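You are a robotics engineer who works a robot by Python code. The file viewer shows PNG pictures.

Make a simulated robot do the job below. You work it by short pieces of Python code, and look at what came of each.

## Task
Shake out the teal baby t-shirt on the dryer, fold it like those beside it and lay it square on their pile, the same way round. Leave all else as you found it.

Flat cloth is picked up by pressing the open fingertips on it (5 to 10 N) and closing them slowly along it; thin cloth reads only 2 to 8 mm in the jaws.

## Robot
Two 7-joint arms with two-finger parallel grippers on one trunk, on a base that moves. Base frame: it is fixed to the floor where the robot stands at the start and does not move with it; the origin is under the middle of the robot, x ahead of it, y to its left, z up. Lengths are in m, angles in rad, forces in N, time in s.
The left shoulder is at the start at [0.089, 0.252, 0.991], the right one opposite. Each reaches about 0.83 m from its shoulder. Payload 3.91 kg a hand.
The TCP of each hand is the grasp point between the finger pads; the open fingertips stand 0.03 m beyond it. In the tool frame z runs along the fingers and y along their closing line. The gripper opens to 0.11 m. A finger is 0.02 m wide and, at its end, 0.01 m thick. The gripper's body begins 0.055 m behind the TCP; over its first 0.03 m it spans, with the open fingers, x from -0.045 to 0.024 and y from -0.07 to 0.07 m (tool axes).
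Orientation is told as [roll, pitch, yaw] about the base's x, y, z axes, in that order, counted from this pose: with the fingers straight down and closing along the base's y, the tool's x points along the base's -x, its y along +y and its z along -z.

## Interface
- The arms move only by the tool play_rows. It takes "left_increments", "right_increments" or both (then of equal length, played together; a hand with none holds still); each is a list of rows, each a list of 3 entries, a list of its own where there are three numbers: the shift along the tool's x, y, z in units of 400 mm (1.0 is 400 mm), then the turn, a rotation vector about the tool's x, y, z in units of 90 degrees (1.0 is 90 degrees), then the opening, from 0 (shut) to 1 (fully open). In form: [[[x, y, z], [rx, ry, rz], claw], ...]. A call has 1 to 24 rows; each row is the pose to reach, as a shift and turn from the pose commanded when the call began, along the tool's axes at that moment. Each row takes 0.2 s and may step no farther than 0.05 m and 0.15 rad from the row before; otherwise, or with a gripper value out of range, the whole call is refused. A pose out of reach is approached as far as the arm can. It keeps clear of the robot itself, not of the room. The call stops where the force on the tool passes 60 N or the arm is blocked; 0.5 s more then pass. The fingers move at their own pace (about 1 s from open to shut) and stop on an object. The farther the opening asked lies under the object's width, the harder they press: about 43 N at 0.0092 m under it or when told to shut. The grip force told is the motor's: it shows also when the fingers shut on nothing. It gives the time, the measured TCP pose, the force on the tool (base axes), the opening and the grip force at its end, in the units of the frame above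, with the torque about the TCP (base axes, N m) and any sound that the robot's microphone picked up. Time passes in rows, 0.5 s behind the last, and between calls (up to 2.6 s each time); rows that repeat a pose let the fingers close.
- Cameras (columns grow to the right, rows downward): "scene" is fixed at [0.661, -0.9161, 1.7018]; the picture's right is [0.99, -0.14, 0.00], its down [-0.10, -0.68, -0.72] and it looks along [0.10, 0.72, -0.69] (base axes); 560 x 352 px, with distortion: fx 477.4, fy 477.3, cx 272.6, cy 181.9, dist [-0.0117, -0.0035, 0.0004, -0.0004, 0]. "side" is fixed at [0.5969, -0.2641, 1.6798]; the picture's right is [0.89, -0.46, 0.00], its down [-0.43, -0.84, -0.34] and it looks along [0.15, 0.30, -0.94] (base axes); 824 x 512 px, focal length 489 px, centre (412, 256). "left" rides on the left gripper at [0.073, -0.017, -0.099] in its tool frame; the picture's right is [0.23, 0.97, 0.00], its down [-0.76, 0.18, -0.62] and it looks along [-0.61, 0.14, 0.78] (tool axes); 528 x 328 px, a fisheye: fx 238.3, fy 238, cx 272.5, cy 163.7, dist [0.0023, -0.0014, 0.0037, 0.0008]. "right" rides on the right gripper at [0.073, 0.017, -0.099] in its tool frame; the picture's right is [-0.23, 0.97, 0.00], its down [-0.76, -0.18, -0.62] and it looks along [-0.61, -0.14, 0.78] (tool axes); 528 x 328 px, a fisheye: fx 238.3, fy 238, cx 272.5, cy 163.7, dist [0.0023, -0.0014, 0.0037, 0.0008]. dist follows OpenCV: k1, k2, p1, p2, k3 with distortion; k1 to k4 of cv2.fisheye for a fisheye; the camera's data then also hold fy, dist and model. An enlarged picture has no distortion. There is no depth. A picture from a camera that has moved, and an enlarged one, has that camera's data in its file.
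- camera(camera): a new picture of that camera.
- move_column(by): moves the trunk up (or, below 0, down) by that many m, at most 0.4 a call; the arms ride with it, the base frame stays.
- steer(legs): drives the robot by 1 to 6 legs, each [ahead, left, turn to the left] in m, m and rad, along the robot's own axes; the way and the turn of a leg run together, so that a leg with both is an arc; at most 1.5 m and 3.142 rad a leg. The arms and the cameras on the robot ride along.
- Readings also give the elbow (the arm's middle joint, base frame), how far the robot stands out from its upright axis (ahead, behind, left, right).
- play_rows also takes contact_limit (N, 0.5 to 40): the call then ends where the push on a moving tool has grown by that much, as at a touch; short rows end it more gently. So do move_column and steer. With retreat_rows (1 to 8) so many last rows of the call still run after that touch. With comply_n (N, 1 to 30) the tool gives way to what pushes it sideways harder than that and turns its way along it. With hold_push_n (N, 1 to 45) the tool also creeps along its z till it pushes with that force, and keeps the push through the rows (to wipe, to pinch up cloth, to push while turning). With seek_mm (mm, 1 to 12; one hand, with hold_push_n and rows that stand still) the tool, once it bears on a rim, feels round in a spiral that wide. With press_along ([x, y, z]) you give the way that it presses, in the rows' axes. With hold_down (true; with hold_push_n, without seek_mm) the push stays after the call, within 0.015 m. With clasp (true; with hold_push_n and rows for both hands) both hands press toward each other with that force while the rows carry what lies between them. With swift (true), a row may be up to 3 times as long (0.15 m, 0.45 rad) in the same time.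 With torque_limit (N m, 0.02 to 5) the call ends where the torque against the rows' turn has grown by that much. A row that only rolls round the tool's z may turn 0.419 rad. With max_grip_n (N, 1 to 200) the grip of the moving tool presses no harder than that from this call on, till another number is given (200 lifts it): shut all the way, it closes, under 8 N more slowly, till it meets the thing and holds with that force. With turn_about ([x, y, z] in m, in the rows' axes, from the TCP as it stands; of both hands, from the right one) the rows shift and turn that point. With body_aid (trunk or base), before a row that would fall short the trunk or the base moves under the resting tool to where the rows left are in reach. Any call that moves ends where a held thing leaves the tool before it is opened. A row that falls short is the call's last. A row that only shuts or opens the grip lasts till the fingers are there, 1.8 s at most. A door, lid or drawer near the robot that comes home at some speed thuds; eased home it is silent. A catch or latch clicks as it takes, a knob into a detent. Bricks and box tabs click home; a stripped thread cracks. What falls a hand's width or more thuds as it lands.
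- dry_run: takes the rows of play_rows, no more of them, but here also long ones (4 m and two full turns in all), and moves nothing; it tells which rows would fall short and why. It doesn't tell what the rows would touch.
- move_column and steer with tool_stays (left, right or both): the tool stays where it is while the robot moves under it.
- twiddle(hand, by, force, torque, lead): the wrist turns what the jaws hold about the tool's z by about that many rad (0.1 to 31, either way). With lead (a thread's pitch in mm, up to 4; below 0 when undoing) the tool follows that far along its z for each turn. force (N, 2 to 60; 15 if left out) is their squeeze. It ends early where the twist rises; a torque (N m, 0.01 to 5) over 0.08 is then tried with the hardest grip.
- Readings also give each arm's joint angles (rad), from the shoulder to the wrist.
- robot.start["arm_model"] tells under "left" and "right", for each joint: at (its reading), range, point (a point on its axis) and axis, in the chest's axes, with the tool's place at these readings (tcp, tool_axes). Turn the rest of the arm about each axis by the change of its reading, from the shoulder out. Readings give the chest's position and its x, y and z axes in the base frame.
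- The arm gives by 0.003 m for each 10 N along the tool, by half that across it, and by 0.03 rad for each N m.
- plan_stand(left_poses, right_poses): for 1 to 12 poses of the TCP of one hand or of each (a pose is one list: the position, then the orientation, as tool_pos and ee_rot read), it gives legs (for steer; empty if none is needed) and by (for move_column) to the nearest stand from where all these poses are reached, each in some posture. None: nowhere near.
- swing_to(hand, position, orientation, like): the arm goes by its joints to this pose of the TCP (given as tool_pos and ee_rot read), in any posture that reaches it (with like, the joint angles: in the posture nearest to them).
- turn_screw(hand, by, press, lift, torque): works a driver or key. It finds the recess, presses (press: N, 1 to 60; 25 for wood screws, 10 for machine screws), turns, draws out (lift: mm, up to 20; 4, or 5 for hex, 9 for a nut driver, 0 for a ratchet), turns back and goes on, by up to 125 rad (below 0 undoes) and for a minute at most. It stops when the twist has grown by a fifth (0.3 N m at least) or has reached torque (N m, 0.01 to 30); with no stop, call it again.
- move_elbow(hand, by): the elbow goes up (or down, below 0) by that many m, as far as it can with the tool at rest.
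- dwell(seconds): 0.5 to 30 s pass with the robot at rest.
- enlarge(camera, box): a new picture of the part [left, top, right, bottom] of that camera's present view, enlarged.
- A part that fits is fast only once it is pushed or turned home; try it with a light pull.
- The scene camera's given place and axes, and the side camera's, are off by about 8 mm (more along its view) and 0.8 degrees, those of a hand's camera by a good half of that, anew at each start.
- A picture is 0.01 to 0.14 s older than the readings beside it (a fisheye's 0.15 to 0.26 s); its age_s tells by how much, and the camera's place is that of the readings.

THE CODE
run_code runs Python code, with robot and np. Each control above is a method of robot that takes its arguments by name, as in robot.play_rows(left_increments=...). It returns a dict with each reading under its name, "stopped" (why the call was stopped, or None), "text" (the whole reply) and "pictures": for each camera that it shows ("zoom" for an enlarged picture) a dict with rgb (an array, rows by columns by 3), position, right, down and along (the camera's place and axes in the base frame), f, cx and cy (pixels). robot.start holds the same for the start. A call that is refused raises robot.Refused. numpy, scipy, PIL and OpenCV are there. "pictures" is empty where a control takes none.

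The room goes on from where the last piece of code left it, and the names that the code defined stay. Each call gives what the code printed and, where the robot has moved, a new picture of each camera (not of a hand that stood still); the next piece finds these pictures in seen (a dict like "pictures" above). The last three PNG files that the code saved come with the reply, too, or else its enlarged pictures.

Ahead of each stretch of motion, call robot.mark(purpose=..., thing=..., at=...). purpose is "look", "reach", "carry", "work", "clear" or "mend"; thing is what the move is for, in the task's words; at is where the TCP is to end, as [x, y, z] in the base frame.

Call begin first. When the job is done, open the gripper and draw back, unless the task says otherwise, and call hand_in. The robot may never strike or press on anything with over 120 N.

Request:
begin()

```text
The code runs in /workdir/runs/start0.
t: 0.0
left_tool_pos: [0.543, 0.2077, 1.0868]
left_ee_rot: [0.001, 0.001, 0.002]
left_force: [0.7, -0.6, 0.1]
left_torque: [-0.01, 0.02, -0.01]
left_finger_gap: 0.11
left_grip_force: 0.2
left_joint angles: [2.698, 0.559, -1.463, 1.349, 1.929, -2.011, 0.895]
left_elbow: [0.3488, 0.4033, 1.134]
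right_tool_pos: [0.3326, -0.1514, 0.9999]
right_ee_rot: [0.002, -0.001, -0.001]
right_force: [0.1, -1.0, 0.1]
right_torque: [0.0, -0.02, -0.02]
right_finger_gap: 0.11
right_grip_force: 0.0
right_joint angles: [2.33, 0.604, -0.951, 2.253, -1.011, 2.011, -1.33]
right_elbow: [0.3728, -0.4216, 1.0437]
trunk travel left (down, up): [-0.25, 0.264]
robot x, y, heading: [0.0008, -0.0022, -0.0]
stands out: [0.596, 0.321, 0.475, 0.497]
chest position: [0.0725, 0.0002, 1.0035]
chest axes: [[0.8068, 0.0, -0.5908], [0.0, 1.0, 0.0], [0.5908, 0.0, 0.8068]]
at 0 s; pictures: scene, right, left, side
```

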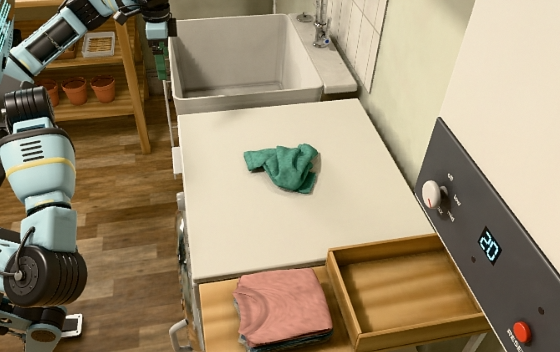

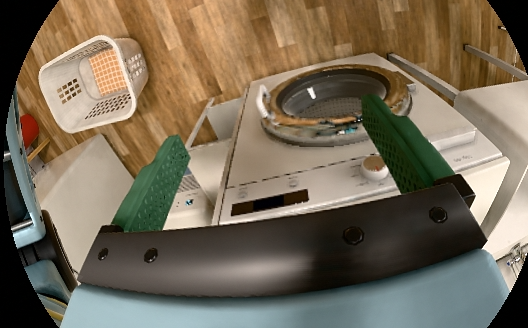

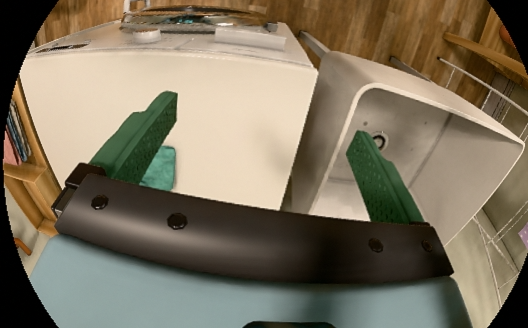

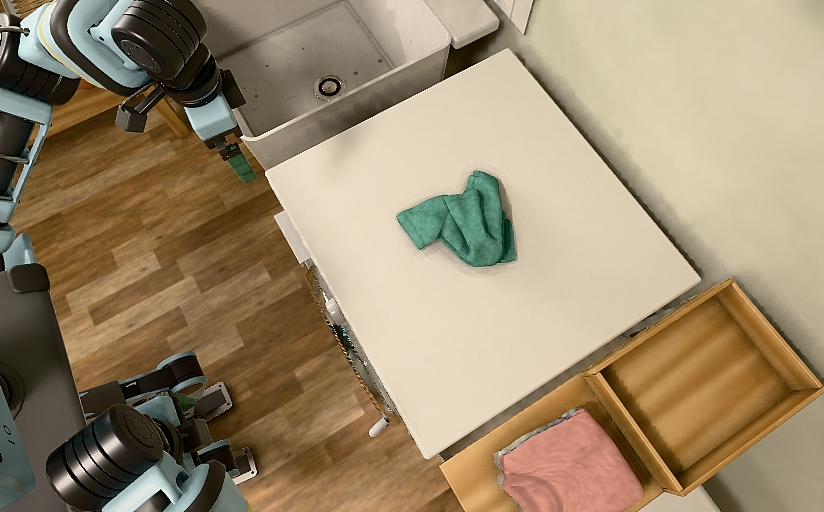

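```python
import numpy as np, cv2, json
from PIL import Image
print(robot.start.keys())
for k,v in robot.start['pictures'].items():
    print(k,{a:(b if a!='rgb' else b.shape) for a,b in v.items()})
print(robot.start['arm_model'])
def save(r,name,cam='zoom'):
    p=r['pictures'][cam] if 'pictures' in r else r
    Image.fromarray(np.asarray(p['rgb']).astype(np.uint8)).save(name)
    return p
z1=save(robot.enlarge(camera='side',box=[380,150,540,290]),'z1.png')
z2=save(robot.enlarge(camera='scene',box=[215,250,355,352]),'z2.png')
z3=save(robot.enlarge(camera='side',box=[480,390,660,512]),'z3.png')
print({a:(b if a!='rgb' else b.shape) for a,b in z1.items()})
```

```text
dict_keys(['stopped', 'text', 't', 'left_tool_pos', 'left_ee_rot', 'left_force', 'left_torque', 'left_finger_gap', 'left_grip_force', 'left_joint angles', 'left_elbow', 'right_tool_pos', 'right_ee_rot', 'right_force', 'right_torque', 'right_finger_gap', 'right_grip_force', 'right_joint angles', 'right_elbow', 'trunk travel left (down, up)', 'robot x, y, heading', 'stands out', 'chest position', 'chest axes', 'pictures', 'arm_model'])
scene {'position': array([ 0.661 , -0.9161,  1.7018]), 'right': array([ 0.9897, -0.1432,  0.    ]), 'down': array([-0.099 , -0.684 , -0.7228]), 'along': array([ 0.1035,  0.7153, -0.6911]), 'f': 477.4, 'cx': 272.6, 'cy': 181.9, 'fy': 477.3, 'dist': array([-0.0117, -0.0035,  0.0004, -0.0004,  0.    ]), 'model': 'radial', 'age_s': 0.104, 'rgb': (352, 560, 3)}
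right {'position': array([ 0.2605, -0.1345,  1.0997]), 'right': array([0.2278, 0.9737, 0.0024]), 'down': array([ 0.7609, -0.1796,  0.6236]), 'along': array([ 0.6076, -0.1402, -0.7817]), 'f': 238.3, 'cx': 272.5, 'cy': 163.7, 'fy': 238.0, 'dist': array([ 0.0023, -0.0014,  0.0037,  0.0008]), 'model': 'fisheye', 'age_s': 0.171, 'rgb': (328, 528, 3)}
left {'position': array([0.4689, 0.1897, 1.1833]), 'right': array([-0.2274,  0.9738,  0.0012]), 'down': array([0.7614, 0.177 , 0.6237]), 'along': array([ 0.6072,  0.1428, -0.7816]), 'f': 238.3, 'cx': 272.5, 'cy': 163.7, 'fy': 238.0, 'dist': array([ 0.0023, -0.0014,  0.0037,  0.0008]), 'model': 'fisheye', 'age_s': 0.251, 'rgb': (328, 528, 3)}
side {'position': array([ 0.5969, -0.2641,  1.6798]), 'right': array([ 0.89 , -0.456,  0.   ]), 'down': array([-0.4295, -0.8382, -0.3361]), 'along': array([ 0.1533,  0.2991, -0.9418]), 'f': 489.0, 'cx': 412.0, 'cy': 256.0, 'age_s': 0.09, 'rgb': (512, 824, 3)}
{'left': {'at': [2.69828, 0.55833, -1.46311, 1.34896, 1.92929, -2.0101, 0.895], 'range': [[-1.15192, 2.96706], [-0.40143, 2.56563], [-2.56563, 2.56563], [0.03491, 2.51327], [-2.86234, 2.86234], [-2.00713, 2.00713], [-3.00197, 3.00197]], 'point': [[0.02, 0.182, 0.0], [0.02, 0.252, 0.0], [0.0563, 0.3049, 0.0765], [0.1449, 0.403, 0.2706], [0.175, 0.3547, 0.3562], [0.218, 0.2072, 0.4978], [0.2504, 0.2072, 0.4534]], 'axis': [[0.0, -1.0, 0.0], [-0.9033, 0.0, 0.429], [-0.3638, -0.5298, -0.7661], [0.9225, -0.0911, -0.3751], [-0.2058, 0.706, -0.6776], [-0.6295, -0.6257, -0.4608], [-0.5907, 0.0, 0.8069]], 'slides': [False, False, False, False, False, False, False], 'tcp': [0.3302, 0.2072, 0.3445], 'tool_axes': [[-0.8069, -0.0002, -0.5907], [-0.0002, 1.0, -0.0001], [0.5907, 0.0, -0.8069]]}, 'right': {'at': [2.32984, 0.60458, -0.95138, 2.25392, -1.01107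, 2.00992, -1.32959], 'range': [[-1.15192, 2.96706], [-0.40143, 2.56563], [-2.56563, 2.56563], [0.03491, 2.51327], [-2.86234, 2.86234], [-2.00713, 2.00713], [-3.00197, 3.00197]], 'point': [[0.02, -0.182, 0.0], [0.02, -0.252, 0.0], [0.0796, -0.3087, 0.0565], [0.2167, -0.4211, 0.2106], [0.1875, -0.3353, 0.2591], [0.0985, -0.1518, 0.3043], [0.131, -0.1517, 0.2599]], 'axis': [[0.0, -1.0, 0.0], [0.6882, 0.0, -0.7255], [0.5969, -0.5684, 0.5663], [-0.7998, -0.4776, 0.3636], [-0.4262, 0.8784, 0.2163], [-0.7829, -0.2383, -0.5748], [0.5915, 0.0015, -0.8063]], 'slides': [False, False, False, False, False, False, False], 'tcp': [0.2109, -0.1515, 0.1511], 'tool_axes': [[-0.8063, 0.0005, -0.5915], [-0.0005, 1.0, 0.0016], [0.5915, 0.0015, -0.8063]]}}
{'position': array([ 0.5969, -0.2641,  1.6798]), 'right': array([ 0.89 , -0.456,  0.   ]), 'down': array([-0.4295, -0.8382, -0.3361]), 'along': array([ 0.1533,  0.2991, -0.9418]), 'f': 1788.4, 'cx': 236.5, 'cy': 387.7, 'age_s': 0.09, 'rgb': (512, 824, 3)}
at 0 s; pictures: z1.png, z2.png, z3.png
```

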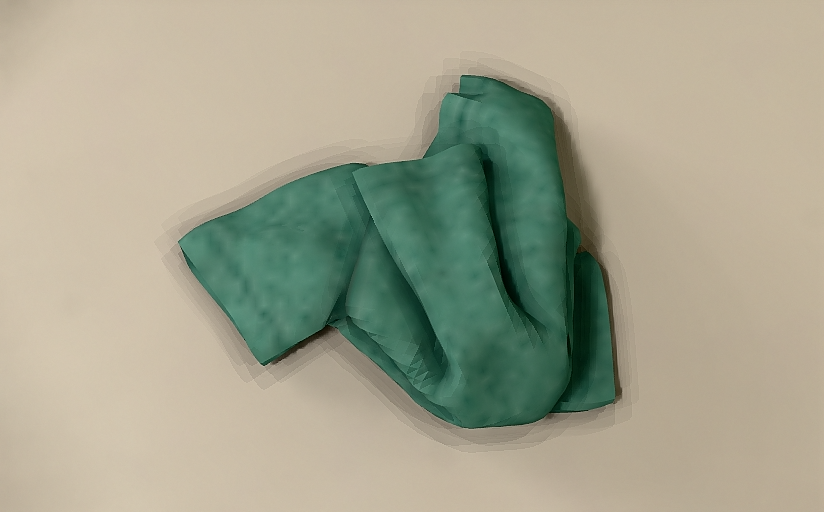

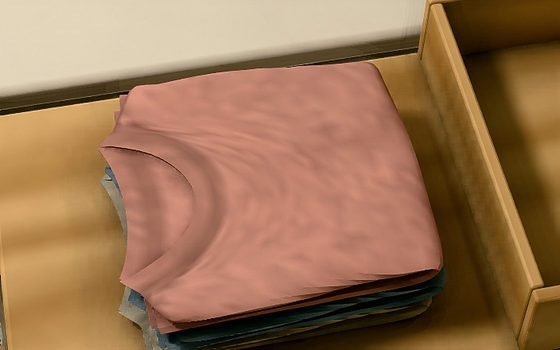

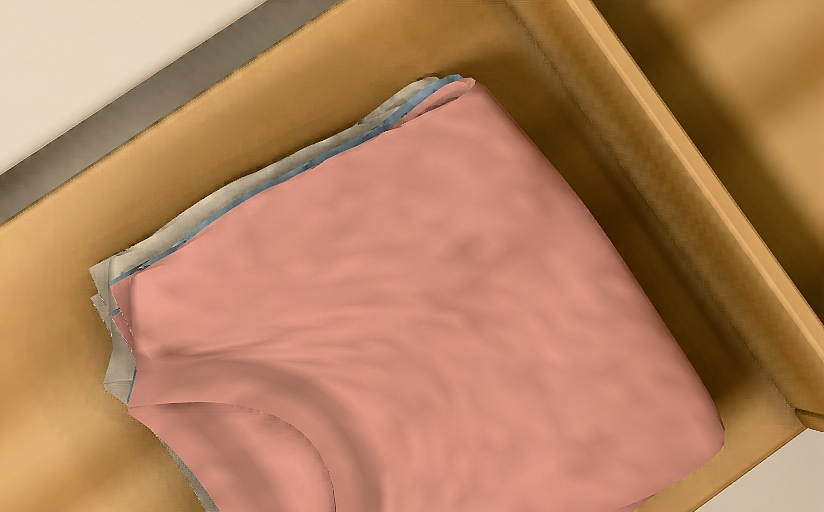

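```python
z1=save(robot.enlarge(camera='scene',box=[228,300,311,352]),'z1.png')
z2=save(robot.enlarge(camera='scene',box=[275,305,350,352]),'z2.png')
z3=save(robot.enlarge(camera='side',box=[485,395,605,470]),'z3.png')
```

```text
at 0 s; pictures: z1.png, z2.png, z3.png
```

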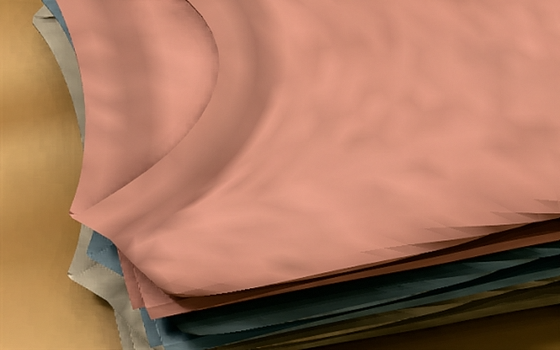

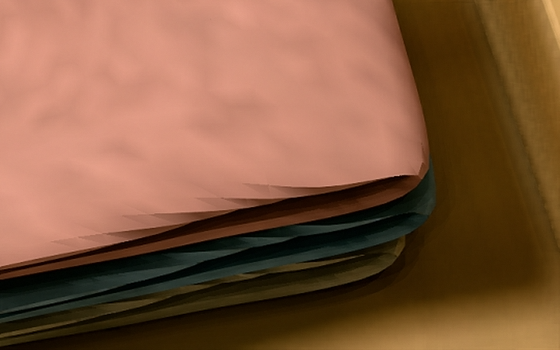

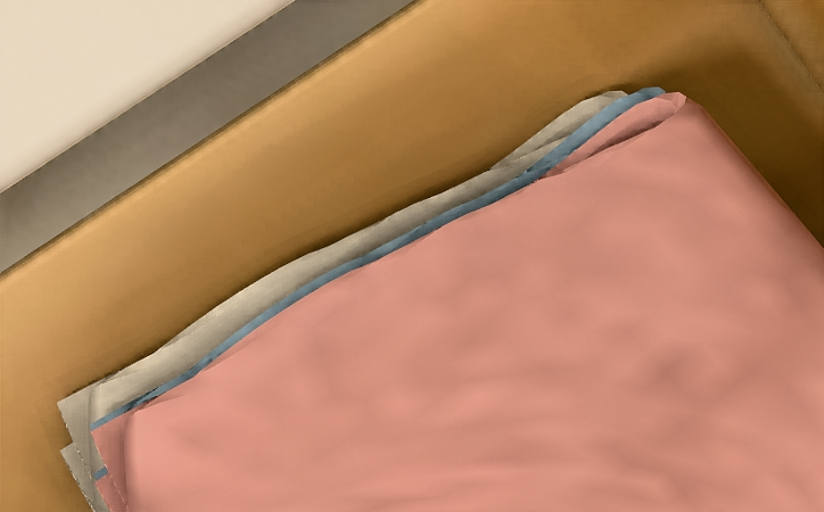

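```python
z4=save(robot.enlarge(camera='scene',box=[235,135,335,198]),'z4.png')
z5=save(robot.enlarge(camera='scene',box=[215,262,300,315]),'z5.png')
z6=save(robot.enlarge(camera='left',box=[0,80,120,200]),'z6.png')
```

```text
at 0 s; pictures: z4.png, z5.png, z6.png
```

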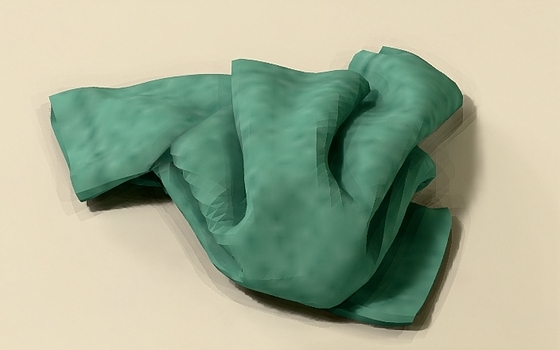

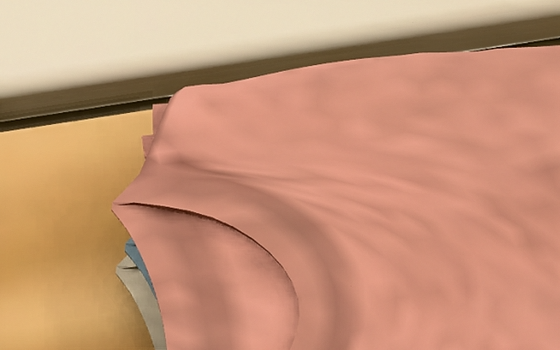

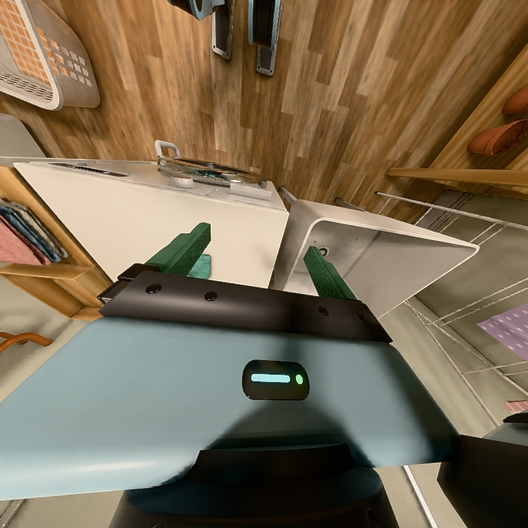

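```python
from scipy.spatial.transform import Rotation as R
def ray(p,uv):
    u,v=uv
    fx=p['f']; fy=p.get('fy',fx)
    K=np.array([[fx,0,p['cx']],[0,fy,p['cy']],[0,0,1.]])
    m=p.get('model',None)
    if m=='radial':
        x,y=cv2.undistortPoints(np.array([[[u,v]]],float),K,np.array(p['dist'],float))[0,0]
    elif m=='fisheye':
        x,y=cv2.fisheye.undistortPoints(np.array([[[u,v]]],float),K,np.array(p['dist'],float))[0,0]
    else:
        x=(u-p['cx'])/fx;y=(v-p['cy'])/fy
    d=x*np.array(p['right'])+y*np.array(p['down'])+np.array(p['along'])
    return np.array(p['position']),d/np.linalg.norm(d)
def onz(p,uv,z):
    o,d=ray(p,uv); return o+d*(z-o[2])/d[2]
def tri(*obs):
    A=np.zeros((3,3));b=np.zeros(3);rs=[]
    for p,uv in obs:
        o,d=ray(p,uv);M=np.eye(3)-np.outer(d,d);A+=M;b+=M@o;rs.append((o,M))
    X=np.linalg.solve(A,b)
    return X,[float(np.linalg.norm(M@(X-o))) for o,M in rs]
def proj(p,X):
    X=np.atleast_2d(X)-np.array(p['position'])
    c=np.stack([X@np.array(p['right']),X@np.array(p['down']),X@np.array(p['along'])],1)
    fx=p['f']; fy=p.get('fy',fx)
    K=np.array([[fx,0,p['cx']],[0,fy,p['cy']],[0,0,1.]])
    m=p.get('model',None)
    if m=='radial':
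        return cv2.projectPoints(c,np.zeros(3),np.zeros(3),K,np.array(p['dist'],float))[0][:,0]
    if m=='fisheye':
        return cv2.fisheye.projectPoints(c[:,None,:],np.zeros(3),np.zeros(3),K,np.array(p['dist'],float))[0][:,0]
    return np.stack([c[:,0]/c[:,2]*fx+p['cx'],c[:,1]/c[:,2]*fy+p['cy']],1)
np.set_printoptions(precision=4,suppress=True)
P0=robot.start['pictures']
SC,SD=P0['scene'],P0['side']
for n,a,b in [('nl',(179,115),(266,172)),('fl',(357,98),(509,48)),('nr',(194,280),(427,459))]:
    print(n,tri((SC,a),(SD,b)))
print('fr',onz(SD,(701,281),0.85))
zs=save(robot.enlarge(camera='side',box=[380,150,540,290]),'z1.png')
zp=robot.enlarge(camera='scene',box=[215,250,355,352])['pictures']['zoom']
zq=robot.enlarge(camera='side',box=[480,390,660,512])['pictures']['zoom']
for n,a,b in [('cuff a',(50,95),(179,242)),('cuff b',(79,202),(263,365)),('top corner',(232,61),(353,171)),('bot corner',(413,322),(615,402)),('far corner',(383,47),(461,76))]:
    print(n,tri((z4,a),(zs,b)))
for n,a,b in [('collar L',(100,148),(128,407)),('fold L',(372,63),(474,81)),('fold R',(442,266),(724,440)),('sh L',(135,87),(135,278))]:
    print(n,tri((zp,a),(zq,b)))
for n,a,b in [('board corner',(199,284),(440,466)),('tray corner',(329,249),(586,374))]:
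    print(n,tri((SC,a),(SD,b)))
```

```text
nl (array([0.5574, 0.2637, 0.8733]), [0.004280033427539209, 0.0042800334275391715])
fl (array([1.1191, 0.3187, 0.8489]), [0.009276836740240274, 0.009276836740240714])
nr (array([ 0.5897, -0.3131,  0.8569]), [0.009071179038464189, 0.009071179038464394])
fr [ 1.1657 -0.2756  0.85  ]
cuff a (array([0.7314, 0.0723, 0.8713]), [0.006681615933700044, 0.006681615933700173])
cuff b (array([ 0.738 , -0.0035,  0.869 ]), [0.00751285069417548, 0.007512850694175821])
top corner (array([0.8186, 0.0567, 0.8959]), [0.007167279416842284, 0.007167279416842473])
bot corner (array([ 0.8794, -0.0968,  0.864 ]), [0.009162009834114321, 0.009162009834114342])
far corner (array([0.9001, 0.0892, 0.87  ]), [0.007953292747392338, 0.007953292747392381])
collar L (array([ 0.6678, -0.3918,  0.9104]), [0.009417181558735874, 0.00941718155873605])
fold L (array([ 0.8311, -0.3565,  0.9123]), [0.009557191266179394, 0.009557191266179228])
fold R (array([ 0.841 , -0.4912,  0.9133]), [0.00940189267588275, 0.009401892675882758])
sh L (array([ 0.6906, -0.3571,  0.9156]), [0.00881851760437229, 0.008818517604372394])
board corner (array([ 0.6016, -0.3306,  0.8659]), [0.010213741074401638, 0.01021374107440184])
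tray corner (array([ 0.87  , -0.3136,  0.9098]), [0.002549558257894777, 0.0025495582578945477])
at 0 s; pictures: z1.png
```

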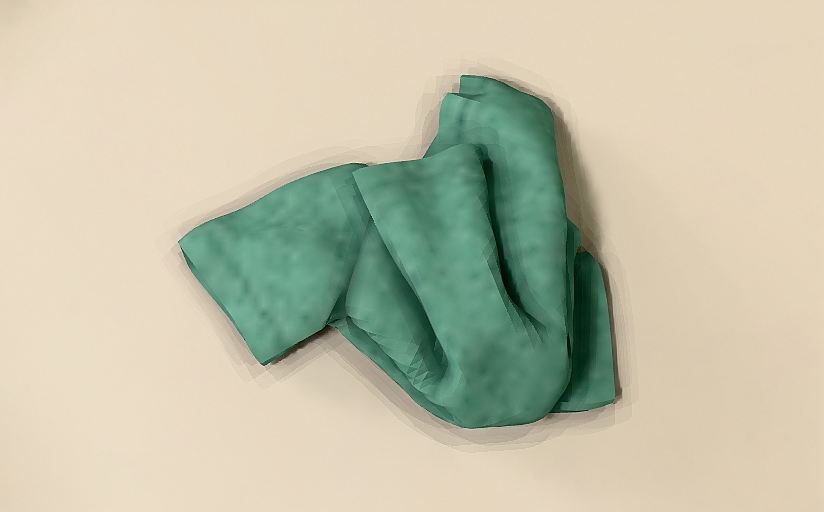

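```python
for uv in [(232,400),(256,470),(205,375),(45,285)]:
    print(uv,onz(SD,uv,0.03),onz(SD,uv,0.25))
print('scene foot',onz(SC,(84,325),0.03))
print('handle',tri((SC,(172,330)),(SD,(374,432))))
print('tip left', tri((SC,(162,80)),(SD,(250,181))))
def ps(l,r):
    x=robot.plan_stand(left_poses=l,right_poses=r); print(x['text'][:600]); return x
x=ps([[0.76,0.05,0.89,0,0,0]],[[0.89,-0.07,0.89,0,0,0]])
x=ps([[0.76,0.05,0.89,0,0,0],[0.95,0.15,0.89,0,0,0],[0.75,0.16,1.25,0,-0.8,0]],[[0.89,-0.07,0.89,0,0,0],[0.95,-0.17,0.89,0,0,0],[0.75,-0.16,1.25,0,-0.8,0]])
z=save(robot.enlarge(camera='side',box=[0,230,420,512]),'z1.png')
z=save(robot.enlarge(camera='scene',box=[0,150,300,352]),'z2.png')
z=save(robot.enlarge(camera='side',box=[180,100,300,200]),'z3.png')
```

```text
(232, 400) [0.1201 0.0848 0.03  ] [0.1837 0.0383 0.25  ]
(256, 470) [ 0.1142 -0.1463  0.03  ] [ 0.1786 -0.162   0.25  ]
(205, 375) [0.0683 0.2003 0.03  ] [0.1388 0.1384 0.25  ]
(45, 285) [-0.3297  0.7508  0.03  ] [-0.2061  0.6155  0.25  ]
scene foot [0.0754 0.1266 0.03  ]
handle (array([ 0.5037, -0.231 ,  0.5282]), [0.017062405286260383, 0.017062405286260244])
tip left (array([0.5421, 0.1283, 1.0756]), [0.0034655122234668115, 0.003465512223466778])
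legs: [[0.225, 0.0, 0.0], [0.0, 0.0, 0.262]]
by: 0.0
legs: None
by: None
at 0 s; pictures: scene, side, z1.png, z2.png, z3.png
```

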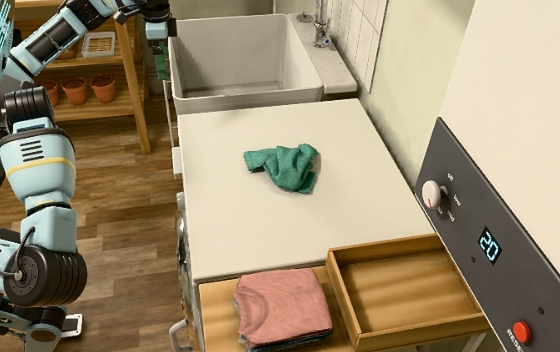

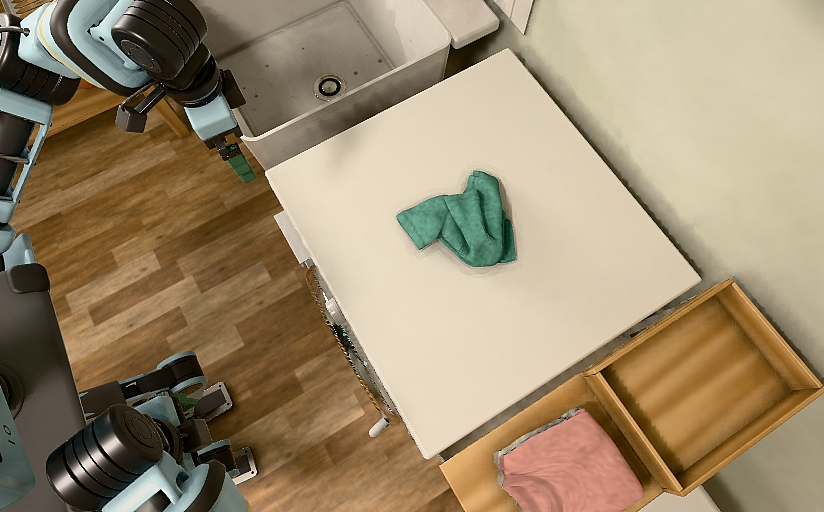

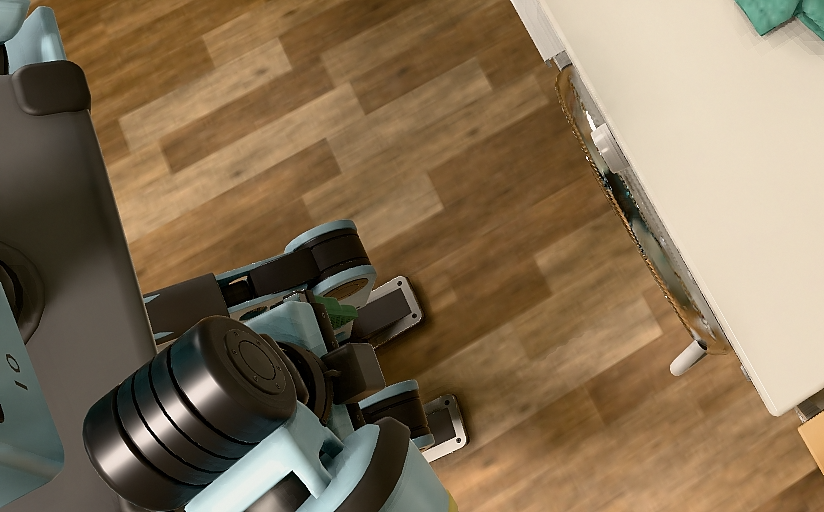

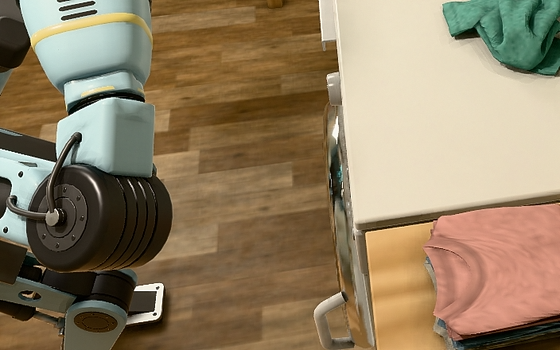

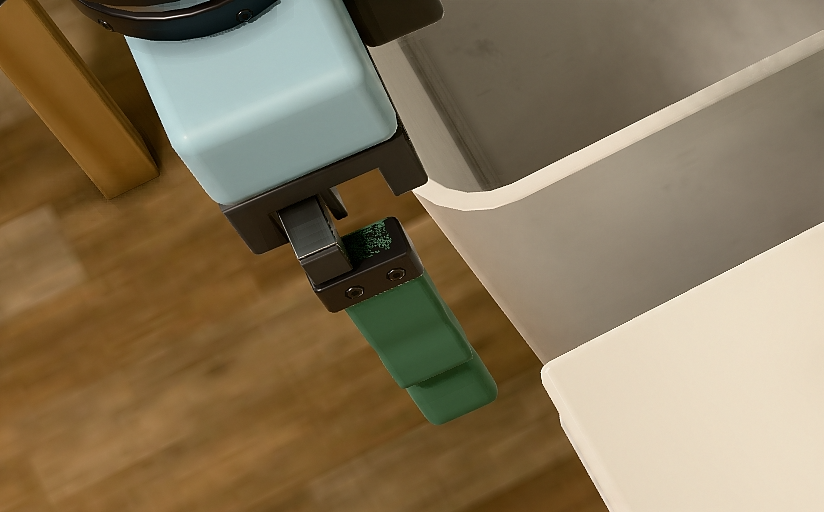

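```python
def enh(p,name,g=0.7):
    a=np.asarray(p['rgb']).astype(float)/255
    Image.fromarray((255*a**g).astype(np.uint8)).save(name)
za=robot.enlarge(camera='side',box=[440,160,540,225])['pictures']['zoom']; enh(za,'z1.png')
zb=robot.enlarge(camera='side',box=[445,205,545,275])['pictures']['zoom']; enh(zb,'z2.png')
zc=robot.enlarge(camera='scene',box=[280,140,340,198])['pictures']['zoom']; enh(zc,'z3.png')
tips=np.array([[0.533,0.2627,1.0568],[0.553,0.2627,1.0568],[0.533,0.1427,1.0568],[0.553,0.1427,1.0568]])
print(proj(z,tips))
for x in (0.85,0.9,0.95):
    for uv in [(440,118),(416,190),(432,193)]:
        o,d=ray(SC,uv); print(x,uv,o+d*(x-o[0])/d[0])
```

```text
[[279.8745 100.8225]
 [344.5086  74.5636]
 [423.9575 425.4542]
 [491.2681 396.4337]]
0.85 (440, 118) [ 0.85   -0.6083  1.4601]
0.85 (416, 190) [ 0.85   -0.6036  1.3691]
0.85 (432, 193) [ 0.85   -0.6312  1.3923]
0.9 (440, 118) [ 0.9    -0.5268  1.3962]
0.9 (416, 190) [ 0.9    -0.5209  1.2811]
0.9 (432, 193) [ 0.9    -0.5559  1.3104]
0.95 (440, 118) [ 0.95   -0.4454  1.3323]
0.95 (416, 190) [ 0.95   -0.4382  1.193 ]
0.95 (432, 193) [ 0.95   -0.4805  1.2285]
at 0 s; pictures: z1.png, z2.png, z3.png
```

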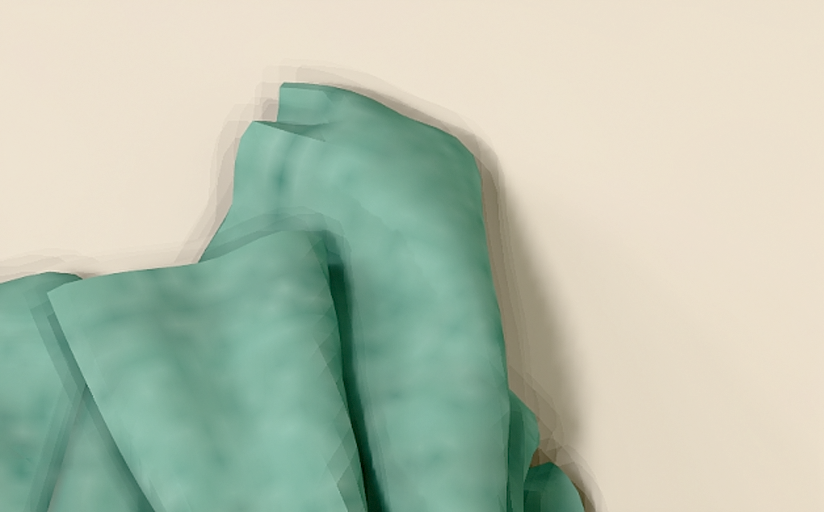

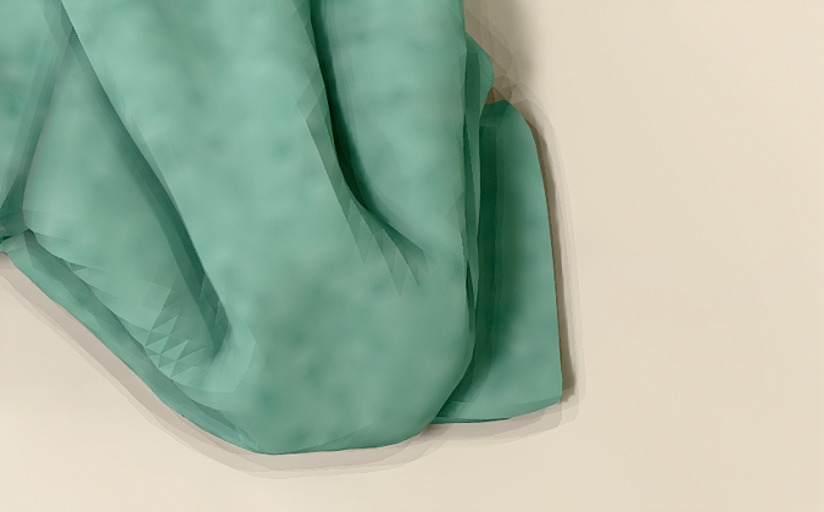

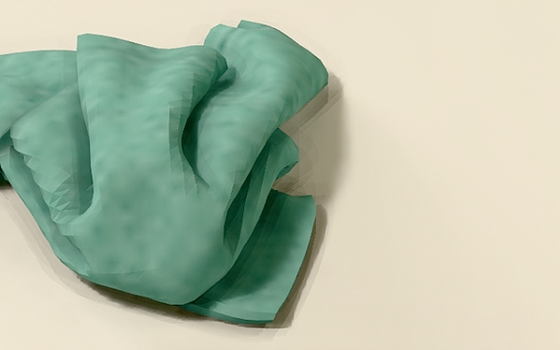

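```python
from scipy.optimize import least_squares
AM=robot.start['arm_model']
R0=np.diag([-1.,1.,-1.])
def rot_of(rpy): return R.from_euler('xyz',rpy).as_matrix()@R0
def rpy_of(M): return R.from_matrix(M@R0.T).as_euler('xyz')
def fk(h,q,cp,cR,full=False):
    m=AM[h]; Rm=np.eye(3); t=np.zeros(3); pts=[]
    for i in range(7):
        a=np.array(m['axis'][i]); a=a/np.linalg.norm(a); p=np.array(m['point'][i])
        pts.append(Rm@p+t)
        Ri=R.from_rotvec(a*(q[i]-m['at'][i])).as_matrix()
        t=t+Rm@(p-Ri@p); Rm=Rm@Ri
    pos=cp+cR@(Rm@np.array(m['tcp'])+t); M=cR@Rm@np.array(m['tool_axes']).T
    if full: return pos,M,[cp+cR@p for p in pts]
    return pos,M
S=robot.start
cp0=np.array(S['chest position']); cR0=np.array(S['chest axes']).T
for h in ('left','right'):
    p,M,pts=fk(h,S[h+'_joint angles'],cp0,cR0,True); print(p,rpy_of(M),np.array(pts))
def ik(h,pos,M,cp,cR,q0,w=0.002):
    rg=np.array(AM[h]['range']); q0=np.clip(q0,rg[:,0]+1e-3,rg[:,1]-1e-3)
    def f(q):
        p,Mq=fk(h,q,cp,cR)
        return np.r_[p-pos,0.2*R.from_matrix(Mq@M.T).as_rotvec(),w*(q-q0)]
    s=least_squares(f,q0,bounds=(rg[:,0],rg[:,1]),max_nfev=60)
    e=f(s.x)
    return s.x,np.linalg.norm(e[:3]),np.linalg.norm(e[3:6])/0.2
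# top-down rectified view
def topview(p,z,x0=0.52,x1=1.18,y0=-0.36,y1=0.34,s=1200,grid=0.05):
    W=int((y1-y0)*s);H=int((x1-x0)*s)
    yy,xx=np.meshgrid(y1-np.arange(W)/s,x1-np.arange(H)/s)
    uv=proj(p,np.stack([xx.ravel(),yy.ravel(),np.full(xx.size,z)],1)).reshape(H,W,2).astype(np.float32)
    im=cv2.remap(np.ascontiguousarray(np.asarray(p['rgb']).astype(np.uint8)),uv[...,0],uv[...,1],cv2.INTER_LINEAR)
    if grid:
        ov=im.copy()
        for x in np.arange(np.ceil(x0/grid)*grid,x1,grid):
            v=int(round((x1-x)*s)); cv2.line(ov,(0,v),(W,v),(0,0,255),1); cv2.putText(im,'%.2f'%x,(2,v-2),0,0.4,(200,0,0),1);cv2.putText(ov,'%.2f'%x,(2,v-2),0,0.4,(200,0,0),1)
        for y in np.arange(np.ceil(y0/grid)*grid,y1,grid):
            u=int(round((y1-y)*s)); cv2.line(ov,(u,0),(u,H),(0,0,255),1); cv2.putText(im,'%.2f'%y,(u+2,12),0,0.4,(200,0,0),1);cv2.putText(ov,'%.2f'%y,(u+2,12),0,0.4,(200,0,0),1)
        im=cv2.addWeighted(im,0.75,ov,0.25,0)
    return im
Image.fromarray(topview(zs,0.865,0.70,0.97,-0.14,0.14,2600,0.02)).save('t1.png')
Image.fromarray(topview(SD,0.86,0.5,1.22,-0.6,0.36,900)).save('t2.png')
Image.fromarray(topview(SC,0.86,0.5,1.22,-0.6,0.36,900)).save('t3.png')
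```

```text
[0.5424 0.2078 1.0863] [0.0005 0.0007 0.0008] [[0.0886 0.1822 0.9917]
 [0.0886 0.2522 0.9917]
 [0.1631 0.3052 1.0319]
 [0.3492 0.4034 1.1361]
 [0.4241 0.3552 1.1874]
 [0.5426 0.2078 1.2762]
 [0.5424 0.2078 1.2213]]
[ 0.3321 -0.1513  1.001 ] [ 0.0011 -0.001  -0.0002] [[ 0.0886 -0.1818  0.9917]
 [ 0.0886 -0.2518  0.9917]
 [ 0.1701 -0.3085  1.0021]
 [ 0.3718 -0.4207  1.0455]
 [ 0.3769 -0.335   1.1019]
 [ 0.3319 -0.1515  1.1911]
 [ 0.3319 -0.1515  1.136 ]]
at 0 s; pictures: t1.png, t2.png, t3.png
```

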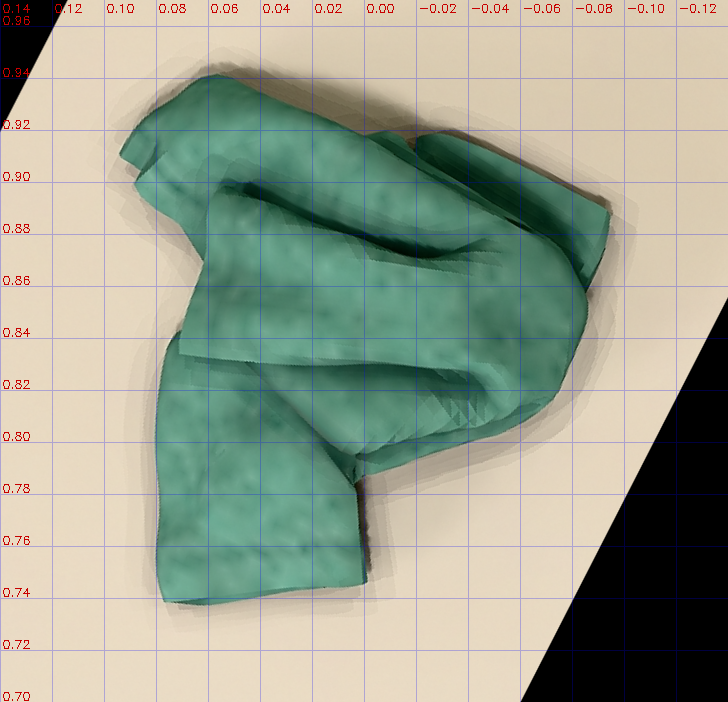

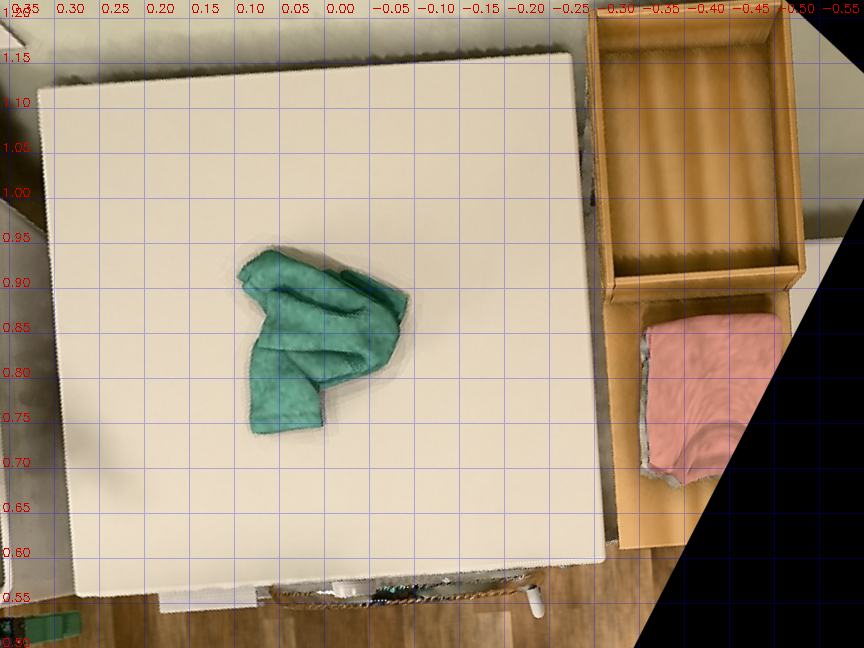

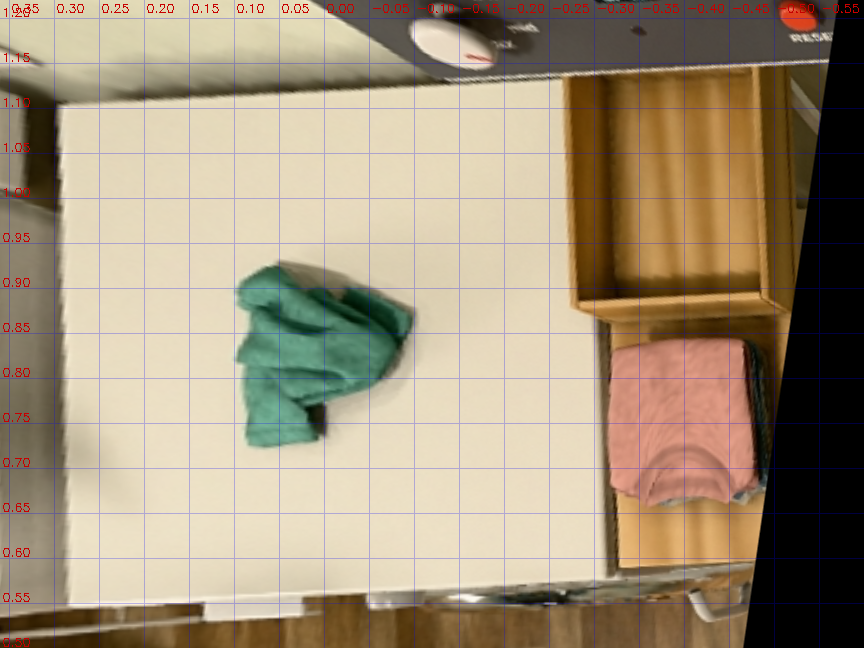

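```python
d=np.radians
def ori(yaw=0,tilt=0,az=0):
    # yaw about z first; then the wrist is leaned by tilt toward azimuth az (deg, 0=+x, 180=toward robot)
    M=R.from_euler('z',d(yaw)).as_matrix()@R0
    ax=np.array([-np.sin(d(az)),np.cos(d(az)),0])
    return R.from_rotvec(ax*d(tilt)).as_matrix()@M
print(ori(0,20,180)[:,2])
for uv in [(48,275),(85,410),(20,235)]: print(onz(SD,uv,1.05),onz(SD,uv,1.15))
tests={'G1':('left',(0.755,0.06,0.89),ori(0,20,180)),'G2':('right',(0.90,-0.045,0.89),ori(-24,10,200)),
'hangL':('left',(0.72,0.13,1.27),ori(-90,45,180)),'hangR':('right',(0.72,-0.17,1.27),ori(-90,45,180)),
'hangL2':('left',(0.72,0.13,1.27),ori(-90,45,135)),'hangR2':('right',(0.72,-0.17,1.27),ori(-90,45,225)),
'layL':('left',(0.93,0.14,0.9),ori(-90,20,150)),'layR':('right',(0.93,-0.2,0.9),ori(-90,20,210)),
'hemR':('right',(0.65,0.08,0.89),ori(0,0,0)),'hemL':('left',(0.65,-0.14,0.89),ori(0,0,0)),
'slL':('left',(0.90,-0.07,0.89),ori(0,10,150)),'slR':('right',(0.90,0.02,0.89),ori(0,10,210)),
'colL':('left',(0.95,0.03,0.89),ori(-90,20,110)),'colR':('right',(0.95,-0.09,0.89),ori(90,20,250)),
'colL2':('left',(0.65,0.03,0.89),ori(-90,20,90)),'colR2':('right',(0.65,-0.09,0.89),ori(90,20,270)),
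'pileL':('left',(0.68,-0.37,0.94),ori(-90,20,90)),'pileR':('right',(0.68,-0.48,0.94),ori(90,20,270))}
for bx,by,dz in [(0.22,-0.03,0),(0.27,-0.03,0),(0.27,-0.03,0.12)]:
    print(bx,by,dz)
    cp=cp0+[bx,by,dz]
    for k,(h,p,M) in tests.items():
        q,e1,e2=ik(h,np.array(p),M,cp,cR0,np.array(S[h+'_joint angles']))
        print('  ',k,np.round(q,2),round(e1,3),round(e2,3),np.round(fk(h,q,cp,cR0,True)[2][3],2))
```

```text
[ 0.342  -0.     -0.9397]
[0.25   0.1356 1.05  ] [0.3051 0.0721 1.15  ]
[ 0.25   -0.0597  1.05  ] [ 0.3051 -0.0921  1.15  ]
[0.229  0.2117 1.05  ] [0.2874 0.1362 1.15  ]
0.22 -0.03 0
   G1 [ 2.39  0.51 -1.56  1.9   1.42 -1.55  1.4 ] 0.0 0.0 [0.61 0.36 1.05]
   G2 [ 2.3   0.02 -1.45  0.83 -1.66  1.57 -1.91] 0.0 0.0 [ 0.64 -0.26  1.03]
   hangL [ 2.97  0.51 -1.25  1.52  1.54 -1.88 -0.57] 0.0 0.0 [0.52 0.36 1.21]
   hangR [ 2.87  0.42 -1.09  1.5  -1.72  1.99 -0.55] 0.0 0.0 [ 0.55 -0.39  1.2 ]
   hangL2 [ 2.79  0.63 -1.04  1.45  1.84 -1.68 -0.5 ] 0.0 0.0 [0.54 0.4  1.16]
   hangR2 [ 2.73  0.55 -0.93  1.44 -1.39  1.74 -0.45] 0.0 0.0 [ 0.56 -0.44  1.16]
   layL [ 2.34  0.45 -1.55  1.12  1.6  -1.36 -0.89] 0.0 0.0 [0.62 0.34 1.04]
   layR [ 2.21  0.43 -1.29  1.12 -1.74  1.49 -0.9 ] 0.0 0.0 [ 0.62 -0.4   1.  ]
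   hemR [ 2.27 -0.09 -1.38  1.52 -1.51  1.76 -1.52] 0.0 0.0 [ 0.64 -0.22  1.02]
   hemL [ 2.45 -0.07 -1.56  1.52  1.82 -1.57  1.6 ] 0.0 0.0 [0.63 0.17 1.07]
   slL [ 2.37 -0.19 -1.63  0.55  1.7  -1.49  0.74] 0.0 0.0 [0.63 0.13 1.04]
   slR [ 2.33 -0.24 -1.48  0.47 -1.6   1.54 -2.43] 0.0 0.001 [ 0.62 -0.17  1.03]
   colL [ 2.31  0.01 -1.48  0.45  1.78 -1.45 -1.12] 0.0 0.001 [0.64 0.2  1.03]
   colR [ 2.83  0.14 -2.53  1.53 -1.57  0.28 -3.  ] 0.047 0.566 [ 0.59 -0.31  1.17]
   colL2 [ 2.23  0.62 -1.35  2.1   1.74 -1.41 -0.08] 0.0 0.0 [0.6  0.39 1.01]
   colR2 [ 2.    0.52 -1.08  2.16 -1.57  1.68 -3.  ] 0.015 0.124 [ 0.61 -0.42  0.94]
   pileL [ 2.5  -0.4  -1.57  1.02  1.9  -1.09 -0.14] 0.042 0.179 [0.59 0.06 1.08]
   pileR [ 1.62  1.15 -0.32  2.13 -1.3   2.01 -3.  ] 0.119 0.764 [ 0.44 -0.58  0.94]
0.27 -0.03 0
   G1 [ 2.4   0.54 -1.54  2.08  1.43 -1.6   1.54] 0.0 0.0 [0.65 0.37 1.05]
   G2 [ 2.27  0.15 -1.41  1.19 -1.68  1.62 -1.69] 0.0 0.0 [ 0.69 -0.3   1.02]
   hangL [ 2.97  0.53 -1.14  1.64  1.58 -1.99 -0.46] 0.0 0.0 [0.57 0.37 1.21]
   hangR [ 2.95  0.48 -1.12  1.62 -1.58  2.01 -0.43] 0.0 0.0 [ 0.58 -0.41  1.21]
   hangL2 [ 2.8   0.67 -0.97  1.59  1.88 -1.72 -0.37] 0.0 0.0 [0.58 0.41 1.16]
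   hangR2 [ 2.76  0.6  -0.89  1.59 -1.32  1.76 -0.32] 0.0 0.0 [ 0.59 -0.45  1.16]
   layL [ 2.35  0.58 -1.54  1.42  1.57 -1.37 -0.72] 0.0 0.0 [0.65 0.38 1.04]
   layR [ 2.15  0.55 -1.22  1.42 -1.77  1.55 -0.74] 0.0 0.0 [ 0.66 -0.43  0.99]
   hemR [ 2.27 -0.1  -1.36  1.68 -1.49  1.76 -1.35] 0.0 0.0 [ 0.69 -0.22  1.02]
   hemL [ 2.48 -0.07 -1.55  1.68  1.84 -1.54  1.75] 0.0 0.0 [0.68 0.17 1.08]
   slL [ 2.38 -0.   -1.6   1.02  1.66 -1.49  1.02] 0.0 0.0 [0.69 0.19 1.05]
   slR [ 2.3  -0.04 -1.44  0.98 -1.65  1.58 -2.12] 0.0 0.0 [ 0.69 -0.24  1.03]
   colL [ 2.28  0.26 -1.45  1.01  1.71 -1.42 -0.81] 0.0 0.0 [0.69 0.28 1.02]
   colR [ 2.86  0.23 -2.43  1.67 -1.57  0.41 -3.  ] 0.04 0.494 [ 0.63 -0.34  1.17]
   colL2 [ 2.24  0.64 -1.34  2.26  1.73 -1.4   0.07] 0.0 0.0 [0.64 0.4  1.01]
   colR2 [ 1.84  0.47 -0.91  2.27 -1.57  1.81 -3.  ] 0.003 0.021 [ 0.65 -0.41  0.9 ]
   pileL [ 2.55 -0.4  -1.57  1.14  1.91 -1.08 -0.02] 0.037 0.156 [0.64 0.06 1.09]
   pileR [ 1.49  1.21 -0.15  2.24 -1.2   2.01 -3.  ] 0.118 0.692 [ 0.47 -0.59  0.93]
0.27 -0.03 0.12
   G1 [ 2.15  0.54 -1.65  2.1   1.13 -1.51  1.59] 0.0 0.0 [0.66 0.37 1.09]
   G2 [ 2.09  0.17 -1.5   1.22 -1.81  1.45 -1.67] 0.0 0.0 [ 0.69 -0.31  1.08]
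   hangL [ 2.86  0.7  -1.27  2.06  1.59 -1.81 -0.22] 0.0 0.0 [0.57 0.41 1.29]
   hangR [ 2.66  0.57 -1.03  2.04 -1.67  2.01 -0.2 ] 0.0 0.0 [ 0.62 -0.44  1.26]
   hangL2 [ 2.59  0.87 -1.01  2.    1.83 -1.51 -0.27] 0.0 0.0 [0.57 0.46 1.21]
   hangR2 [ 2.45  0.74 -0.82  2.   -1.42  1.64 -0.19] 0.0 0.0 [ 0.61 -0.49  1.2 ]
   layL [ 2.2   0.59 -1.67  1.45  1.46 -1.14 -0.68] 0.0 0.0 [0.65 0.38 1.11]
   layR [ 1.94  0.57 -1.26  1.45 -1.92  1.38 -0.74] 0.0 0.0 [ 0.65 -0.44  1.04]
   hemR [ 2.06 -0.08 -1.54  1.71 -1.71  1.63 -1.36] 0.0 0.0 [ 0.68 -0.23  1.06]
   hemL [ 2.2  -0.08 -1.66  1.71  1.56 -1.48  1.79] 0.0 0.0 [0.69 0.16 1.11]
   slL [ 2.2   0.01 -1.68  1.06  1.53 -1.32  1.06] 0.0 0.0 [0.69 0.2  1.11]
   slR [ 2.12 -0.02 -1.53  1.02 -1.75  1.41 -2.1 ] 0.0 0.0 [ 0.69 -0.25  1.08]
   colL [ 2.11  0.27 -1.53  1.04  1.65 -1.22 -0.83] 0.0 0.0 [0.69 0.28 1.08]
   colR [ 2.67  0.13 -2.57  1.57 -1.65  0.24 -3.  ] 0.032 0.392 [ 0.67 -0.31  1.24]
   colL2 [ 2.1   0.66 -1.62  2.29  1.42 -1.19  0.06] 0.0 0.0 [0.64 0.4  1.08]
   colR2 [ 2.6   0.52 -2.15  2.3  -1.6   0.73 -3.  ] 0.001 0.012 [ 0.64 -0.43  1.21]
   pileL [ 2.19 -0.4  -1.57  1.2   1.53 -1.07  0.03] 0.036 0.15 [0.65 0.06 1.11]
   pileR [ 1.31  1.19 -0.36  2.38 -1.56  2.01 -3.  ] 0.122 0.781 [ 0.46 -0.59  1.03]
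at 0 s; pictures: none, as the robot has not moved
```

```python
CAL=[]  # (reading, pictures) for calibration
def brief(r):
    for k in ['stopped','t','left_tool_pos','left_ee_rot','left_force','left_finger_gap','left_grip_force','left_joint angles','right_tool_pos','right_ee_rot','right_force','right_finger_gap','right_grip_force','right_joint angles','chest position','robot x, y, heading']:
        if k in r: print(k,r[k] if k in('stopped','t') else np.round(r[k],4))
robot.mark(purpose='reach',thing='teal baby t-shirt',at=[0.755,0.06,0.89])
r=robot.move_column(by=0.13,tool_stays='both')
print(r['text'])
```

```text
t: 2.6
left_tool_pos: [0.5432, 0.2077, 1.0863]
left_ee_rot: [0.001, 0.001, 0.002]
left_force: [-0.5, 0.3, -0.6]
left_torque: [-0.02, 0.02, -0.04]
left_finger_gap: 0.11
left_grip_force: 0.0
left_joint angles: [2.4, 0.641, -1.573, 1.529, 1.829, -1.773, 0.915]
left_elbow: [0.3411, 0.4273, 1.2057]
right_tool_pos: [0.3327, -0.1515, 0.9997]
right_ee_rot: [0.002, 0.0, -0.001]
right_force: [-1.0, 0.1, -0.6]
right_torque: [-0.05, 0.02, 0.01]
right_finger_gap: 0.11
right_grip_force: 0.1
right_joint angles: [1.955, 0.7, -1.155, 2.386, -1.381, 1.868, -1.443]
right_elbow: [0.3392, -0.4455, 1.0962]
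trunk travel left (down, up): [-0.38, 0.134]
robot x, y, heading: [0.0008, -0.0022, -0.0]
stands out: [0.596, 0.298, 0.494, 0.519]
chest position: [0.0512, -0.0012, 1.1251]
chest axes: [[0.8772, 0.0, -0.4801], [0.0, 1.0, 0.0], [0.4801, 0.0, 0.8772]]
at 3 s; pictures: scene, side
```

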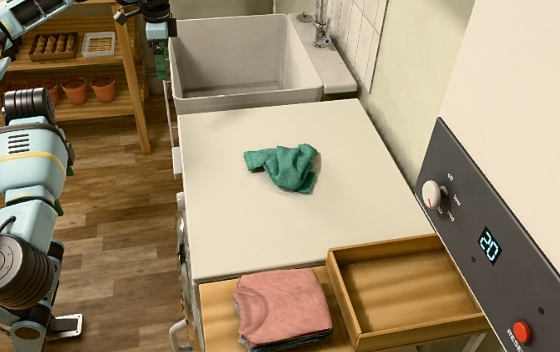

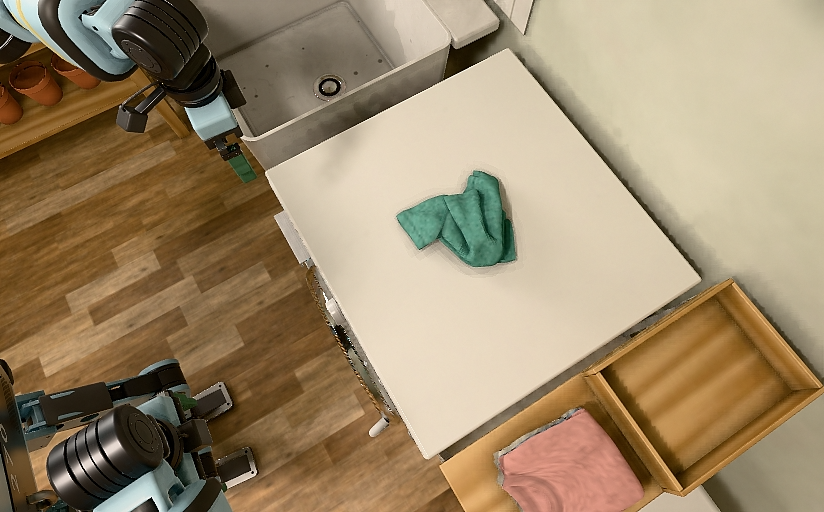

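```python
CAL.append((r,dict(seen)))
robot.mark(purpose='reach',thing='teal baby t-shirt',at=[0.755,0.06,0.89])
r=robot.steer(legs=[[0.29,-0.03,0.0]])
print(r['text'])
```

```text
t: 5.0
left_tool_pos: [0.8329, 0.1777, 1.0858]
left_ee_rot: [0.001, 0.001, 0.002]
left_force: [0.1, 0.6, -0.7]
left_torque: [0.01, 0.04, -0.02]
left_finger_gap: 0.11
left_grip_force: 0.0
left_joint angles: [2.402, 0.639, -1.573, 1.529, 1.831, -1.775, 0.915]
left_elbow: [0.6241, 0.3972, 1.2048]
right_tool_pos: [0.6215, -0.18, 1.0001]
right_ee_rot: [0.002, 0.0, -0.001]
right_force: [-0.7, -0.8, -0.4]
right_torque: [-0.01, 0.02, 0.02]
right_finger_gap: 0.11
right_grip_force: 0.0
right_joint angles: [1.957, 0.7, -1.154, 2.386, -1.379, 1.868, -1.443]
right_elbow: [0.6279, -0.4728, 1.0945]
trunk travel left (down, up): [-0.378, 0.136]
robot x, y, heading: [0.2903, -0.0309, -0.004]
stands out: [0.596, 0.298, 0.494, 0.519]
chest position: [0.3406, -0.0291, 1.1227]
chest axes: [[0.8769, 0.0001, -0.4806], [0.0, 1.0, 0.0001], [0.4806, 0.0, 0.8769]]
at 5 s; pictures: scene, right, left, side
```

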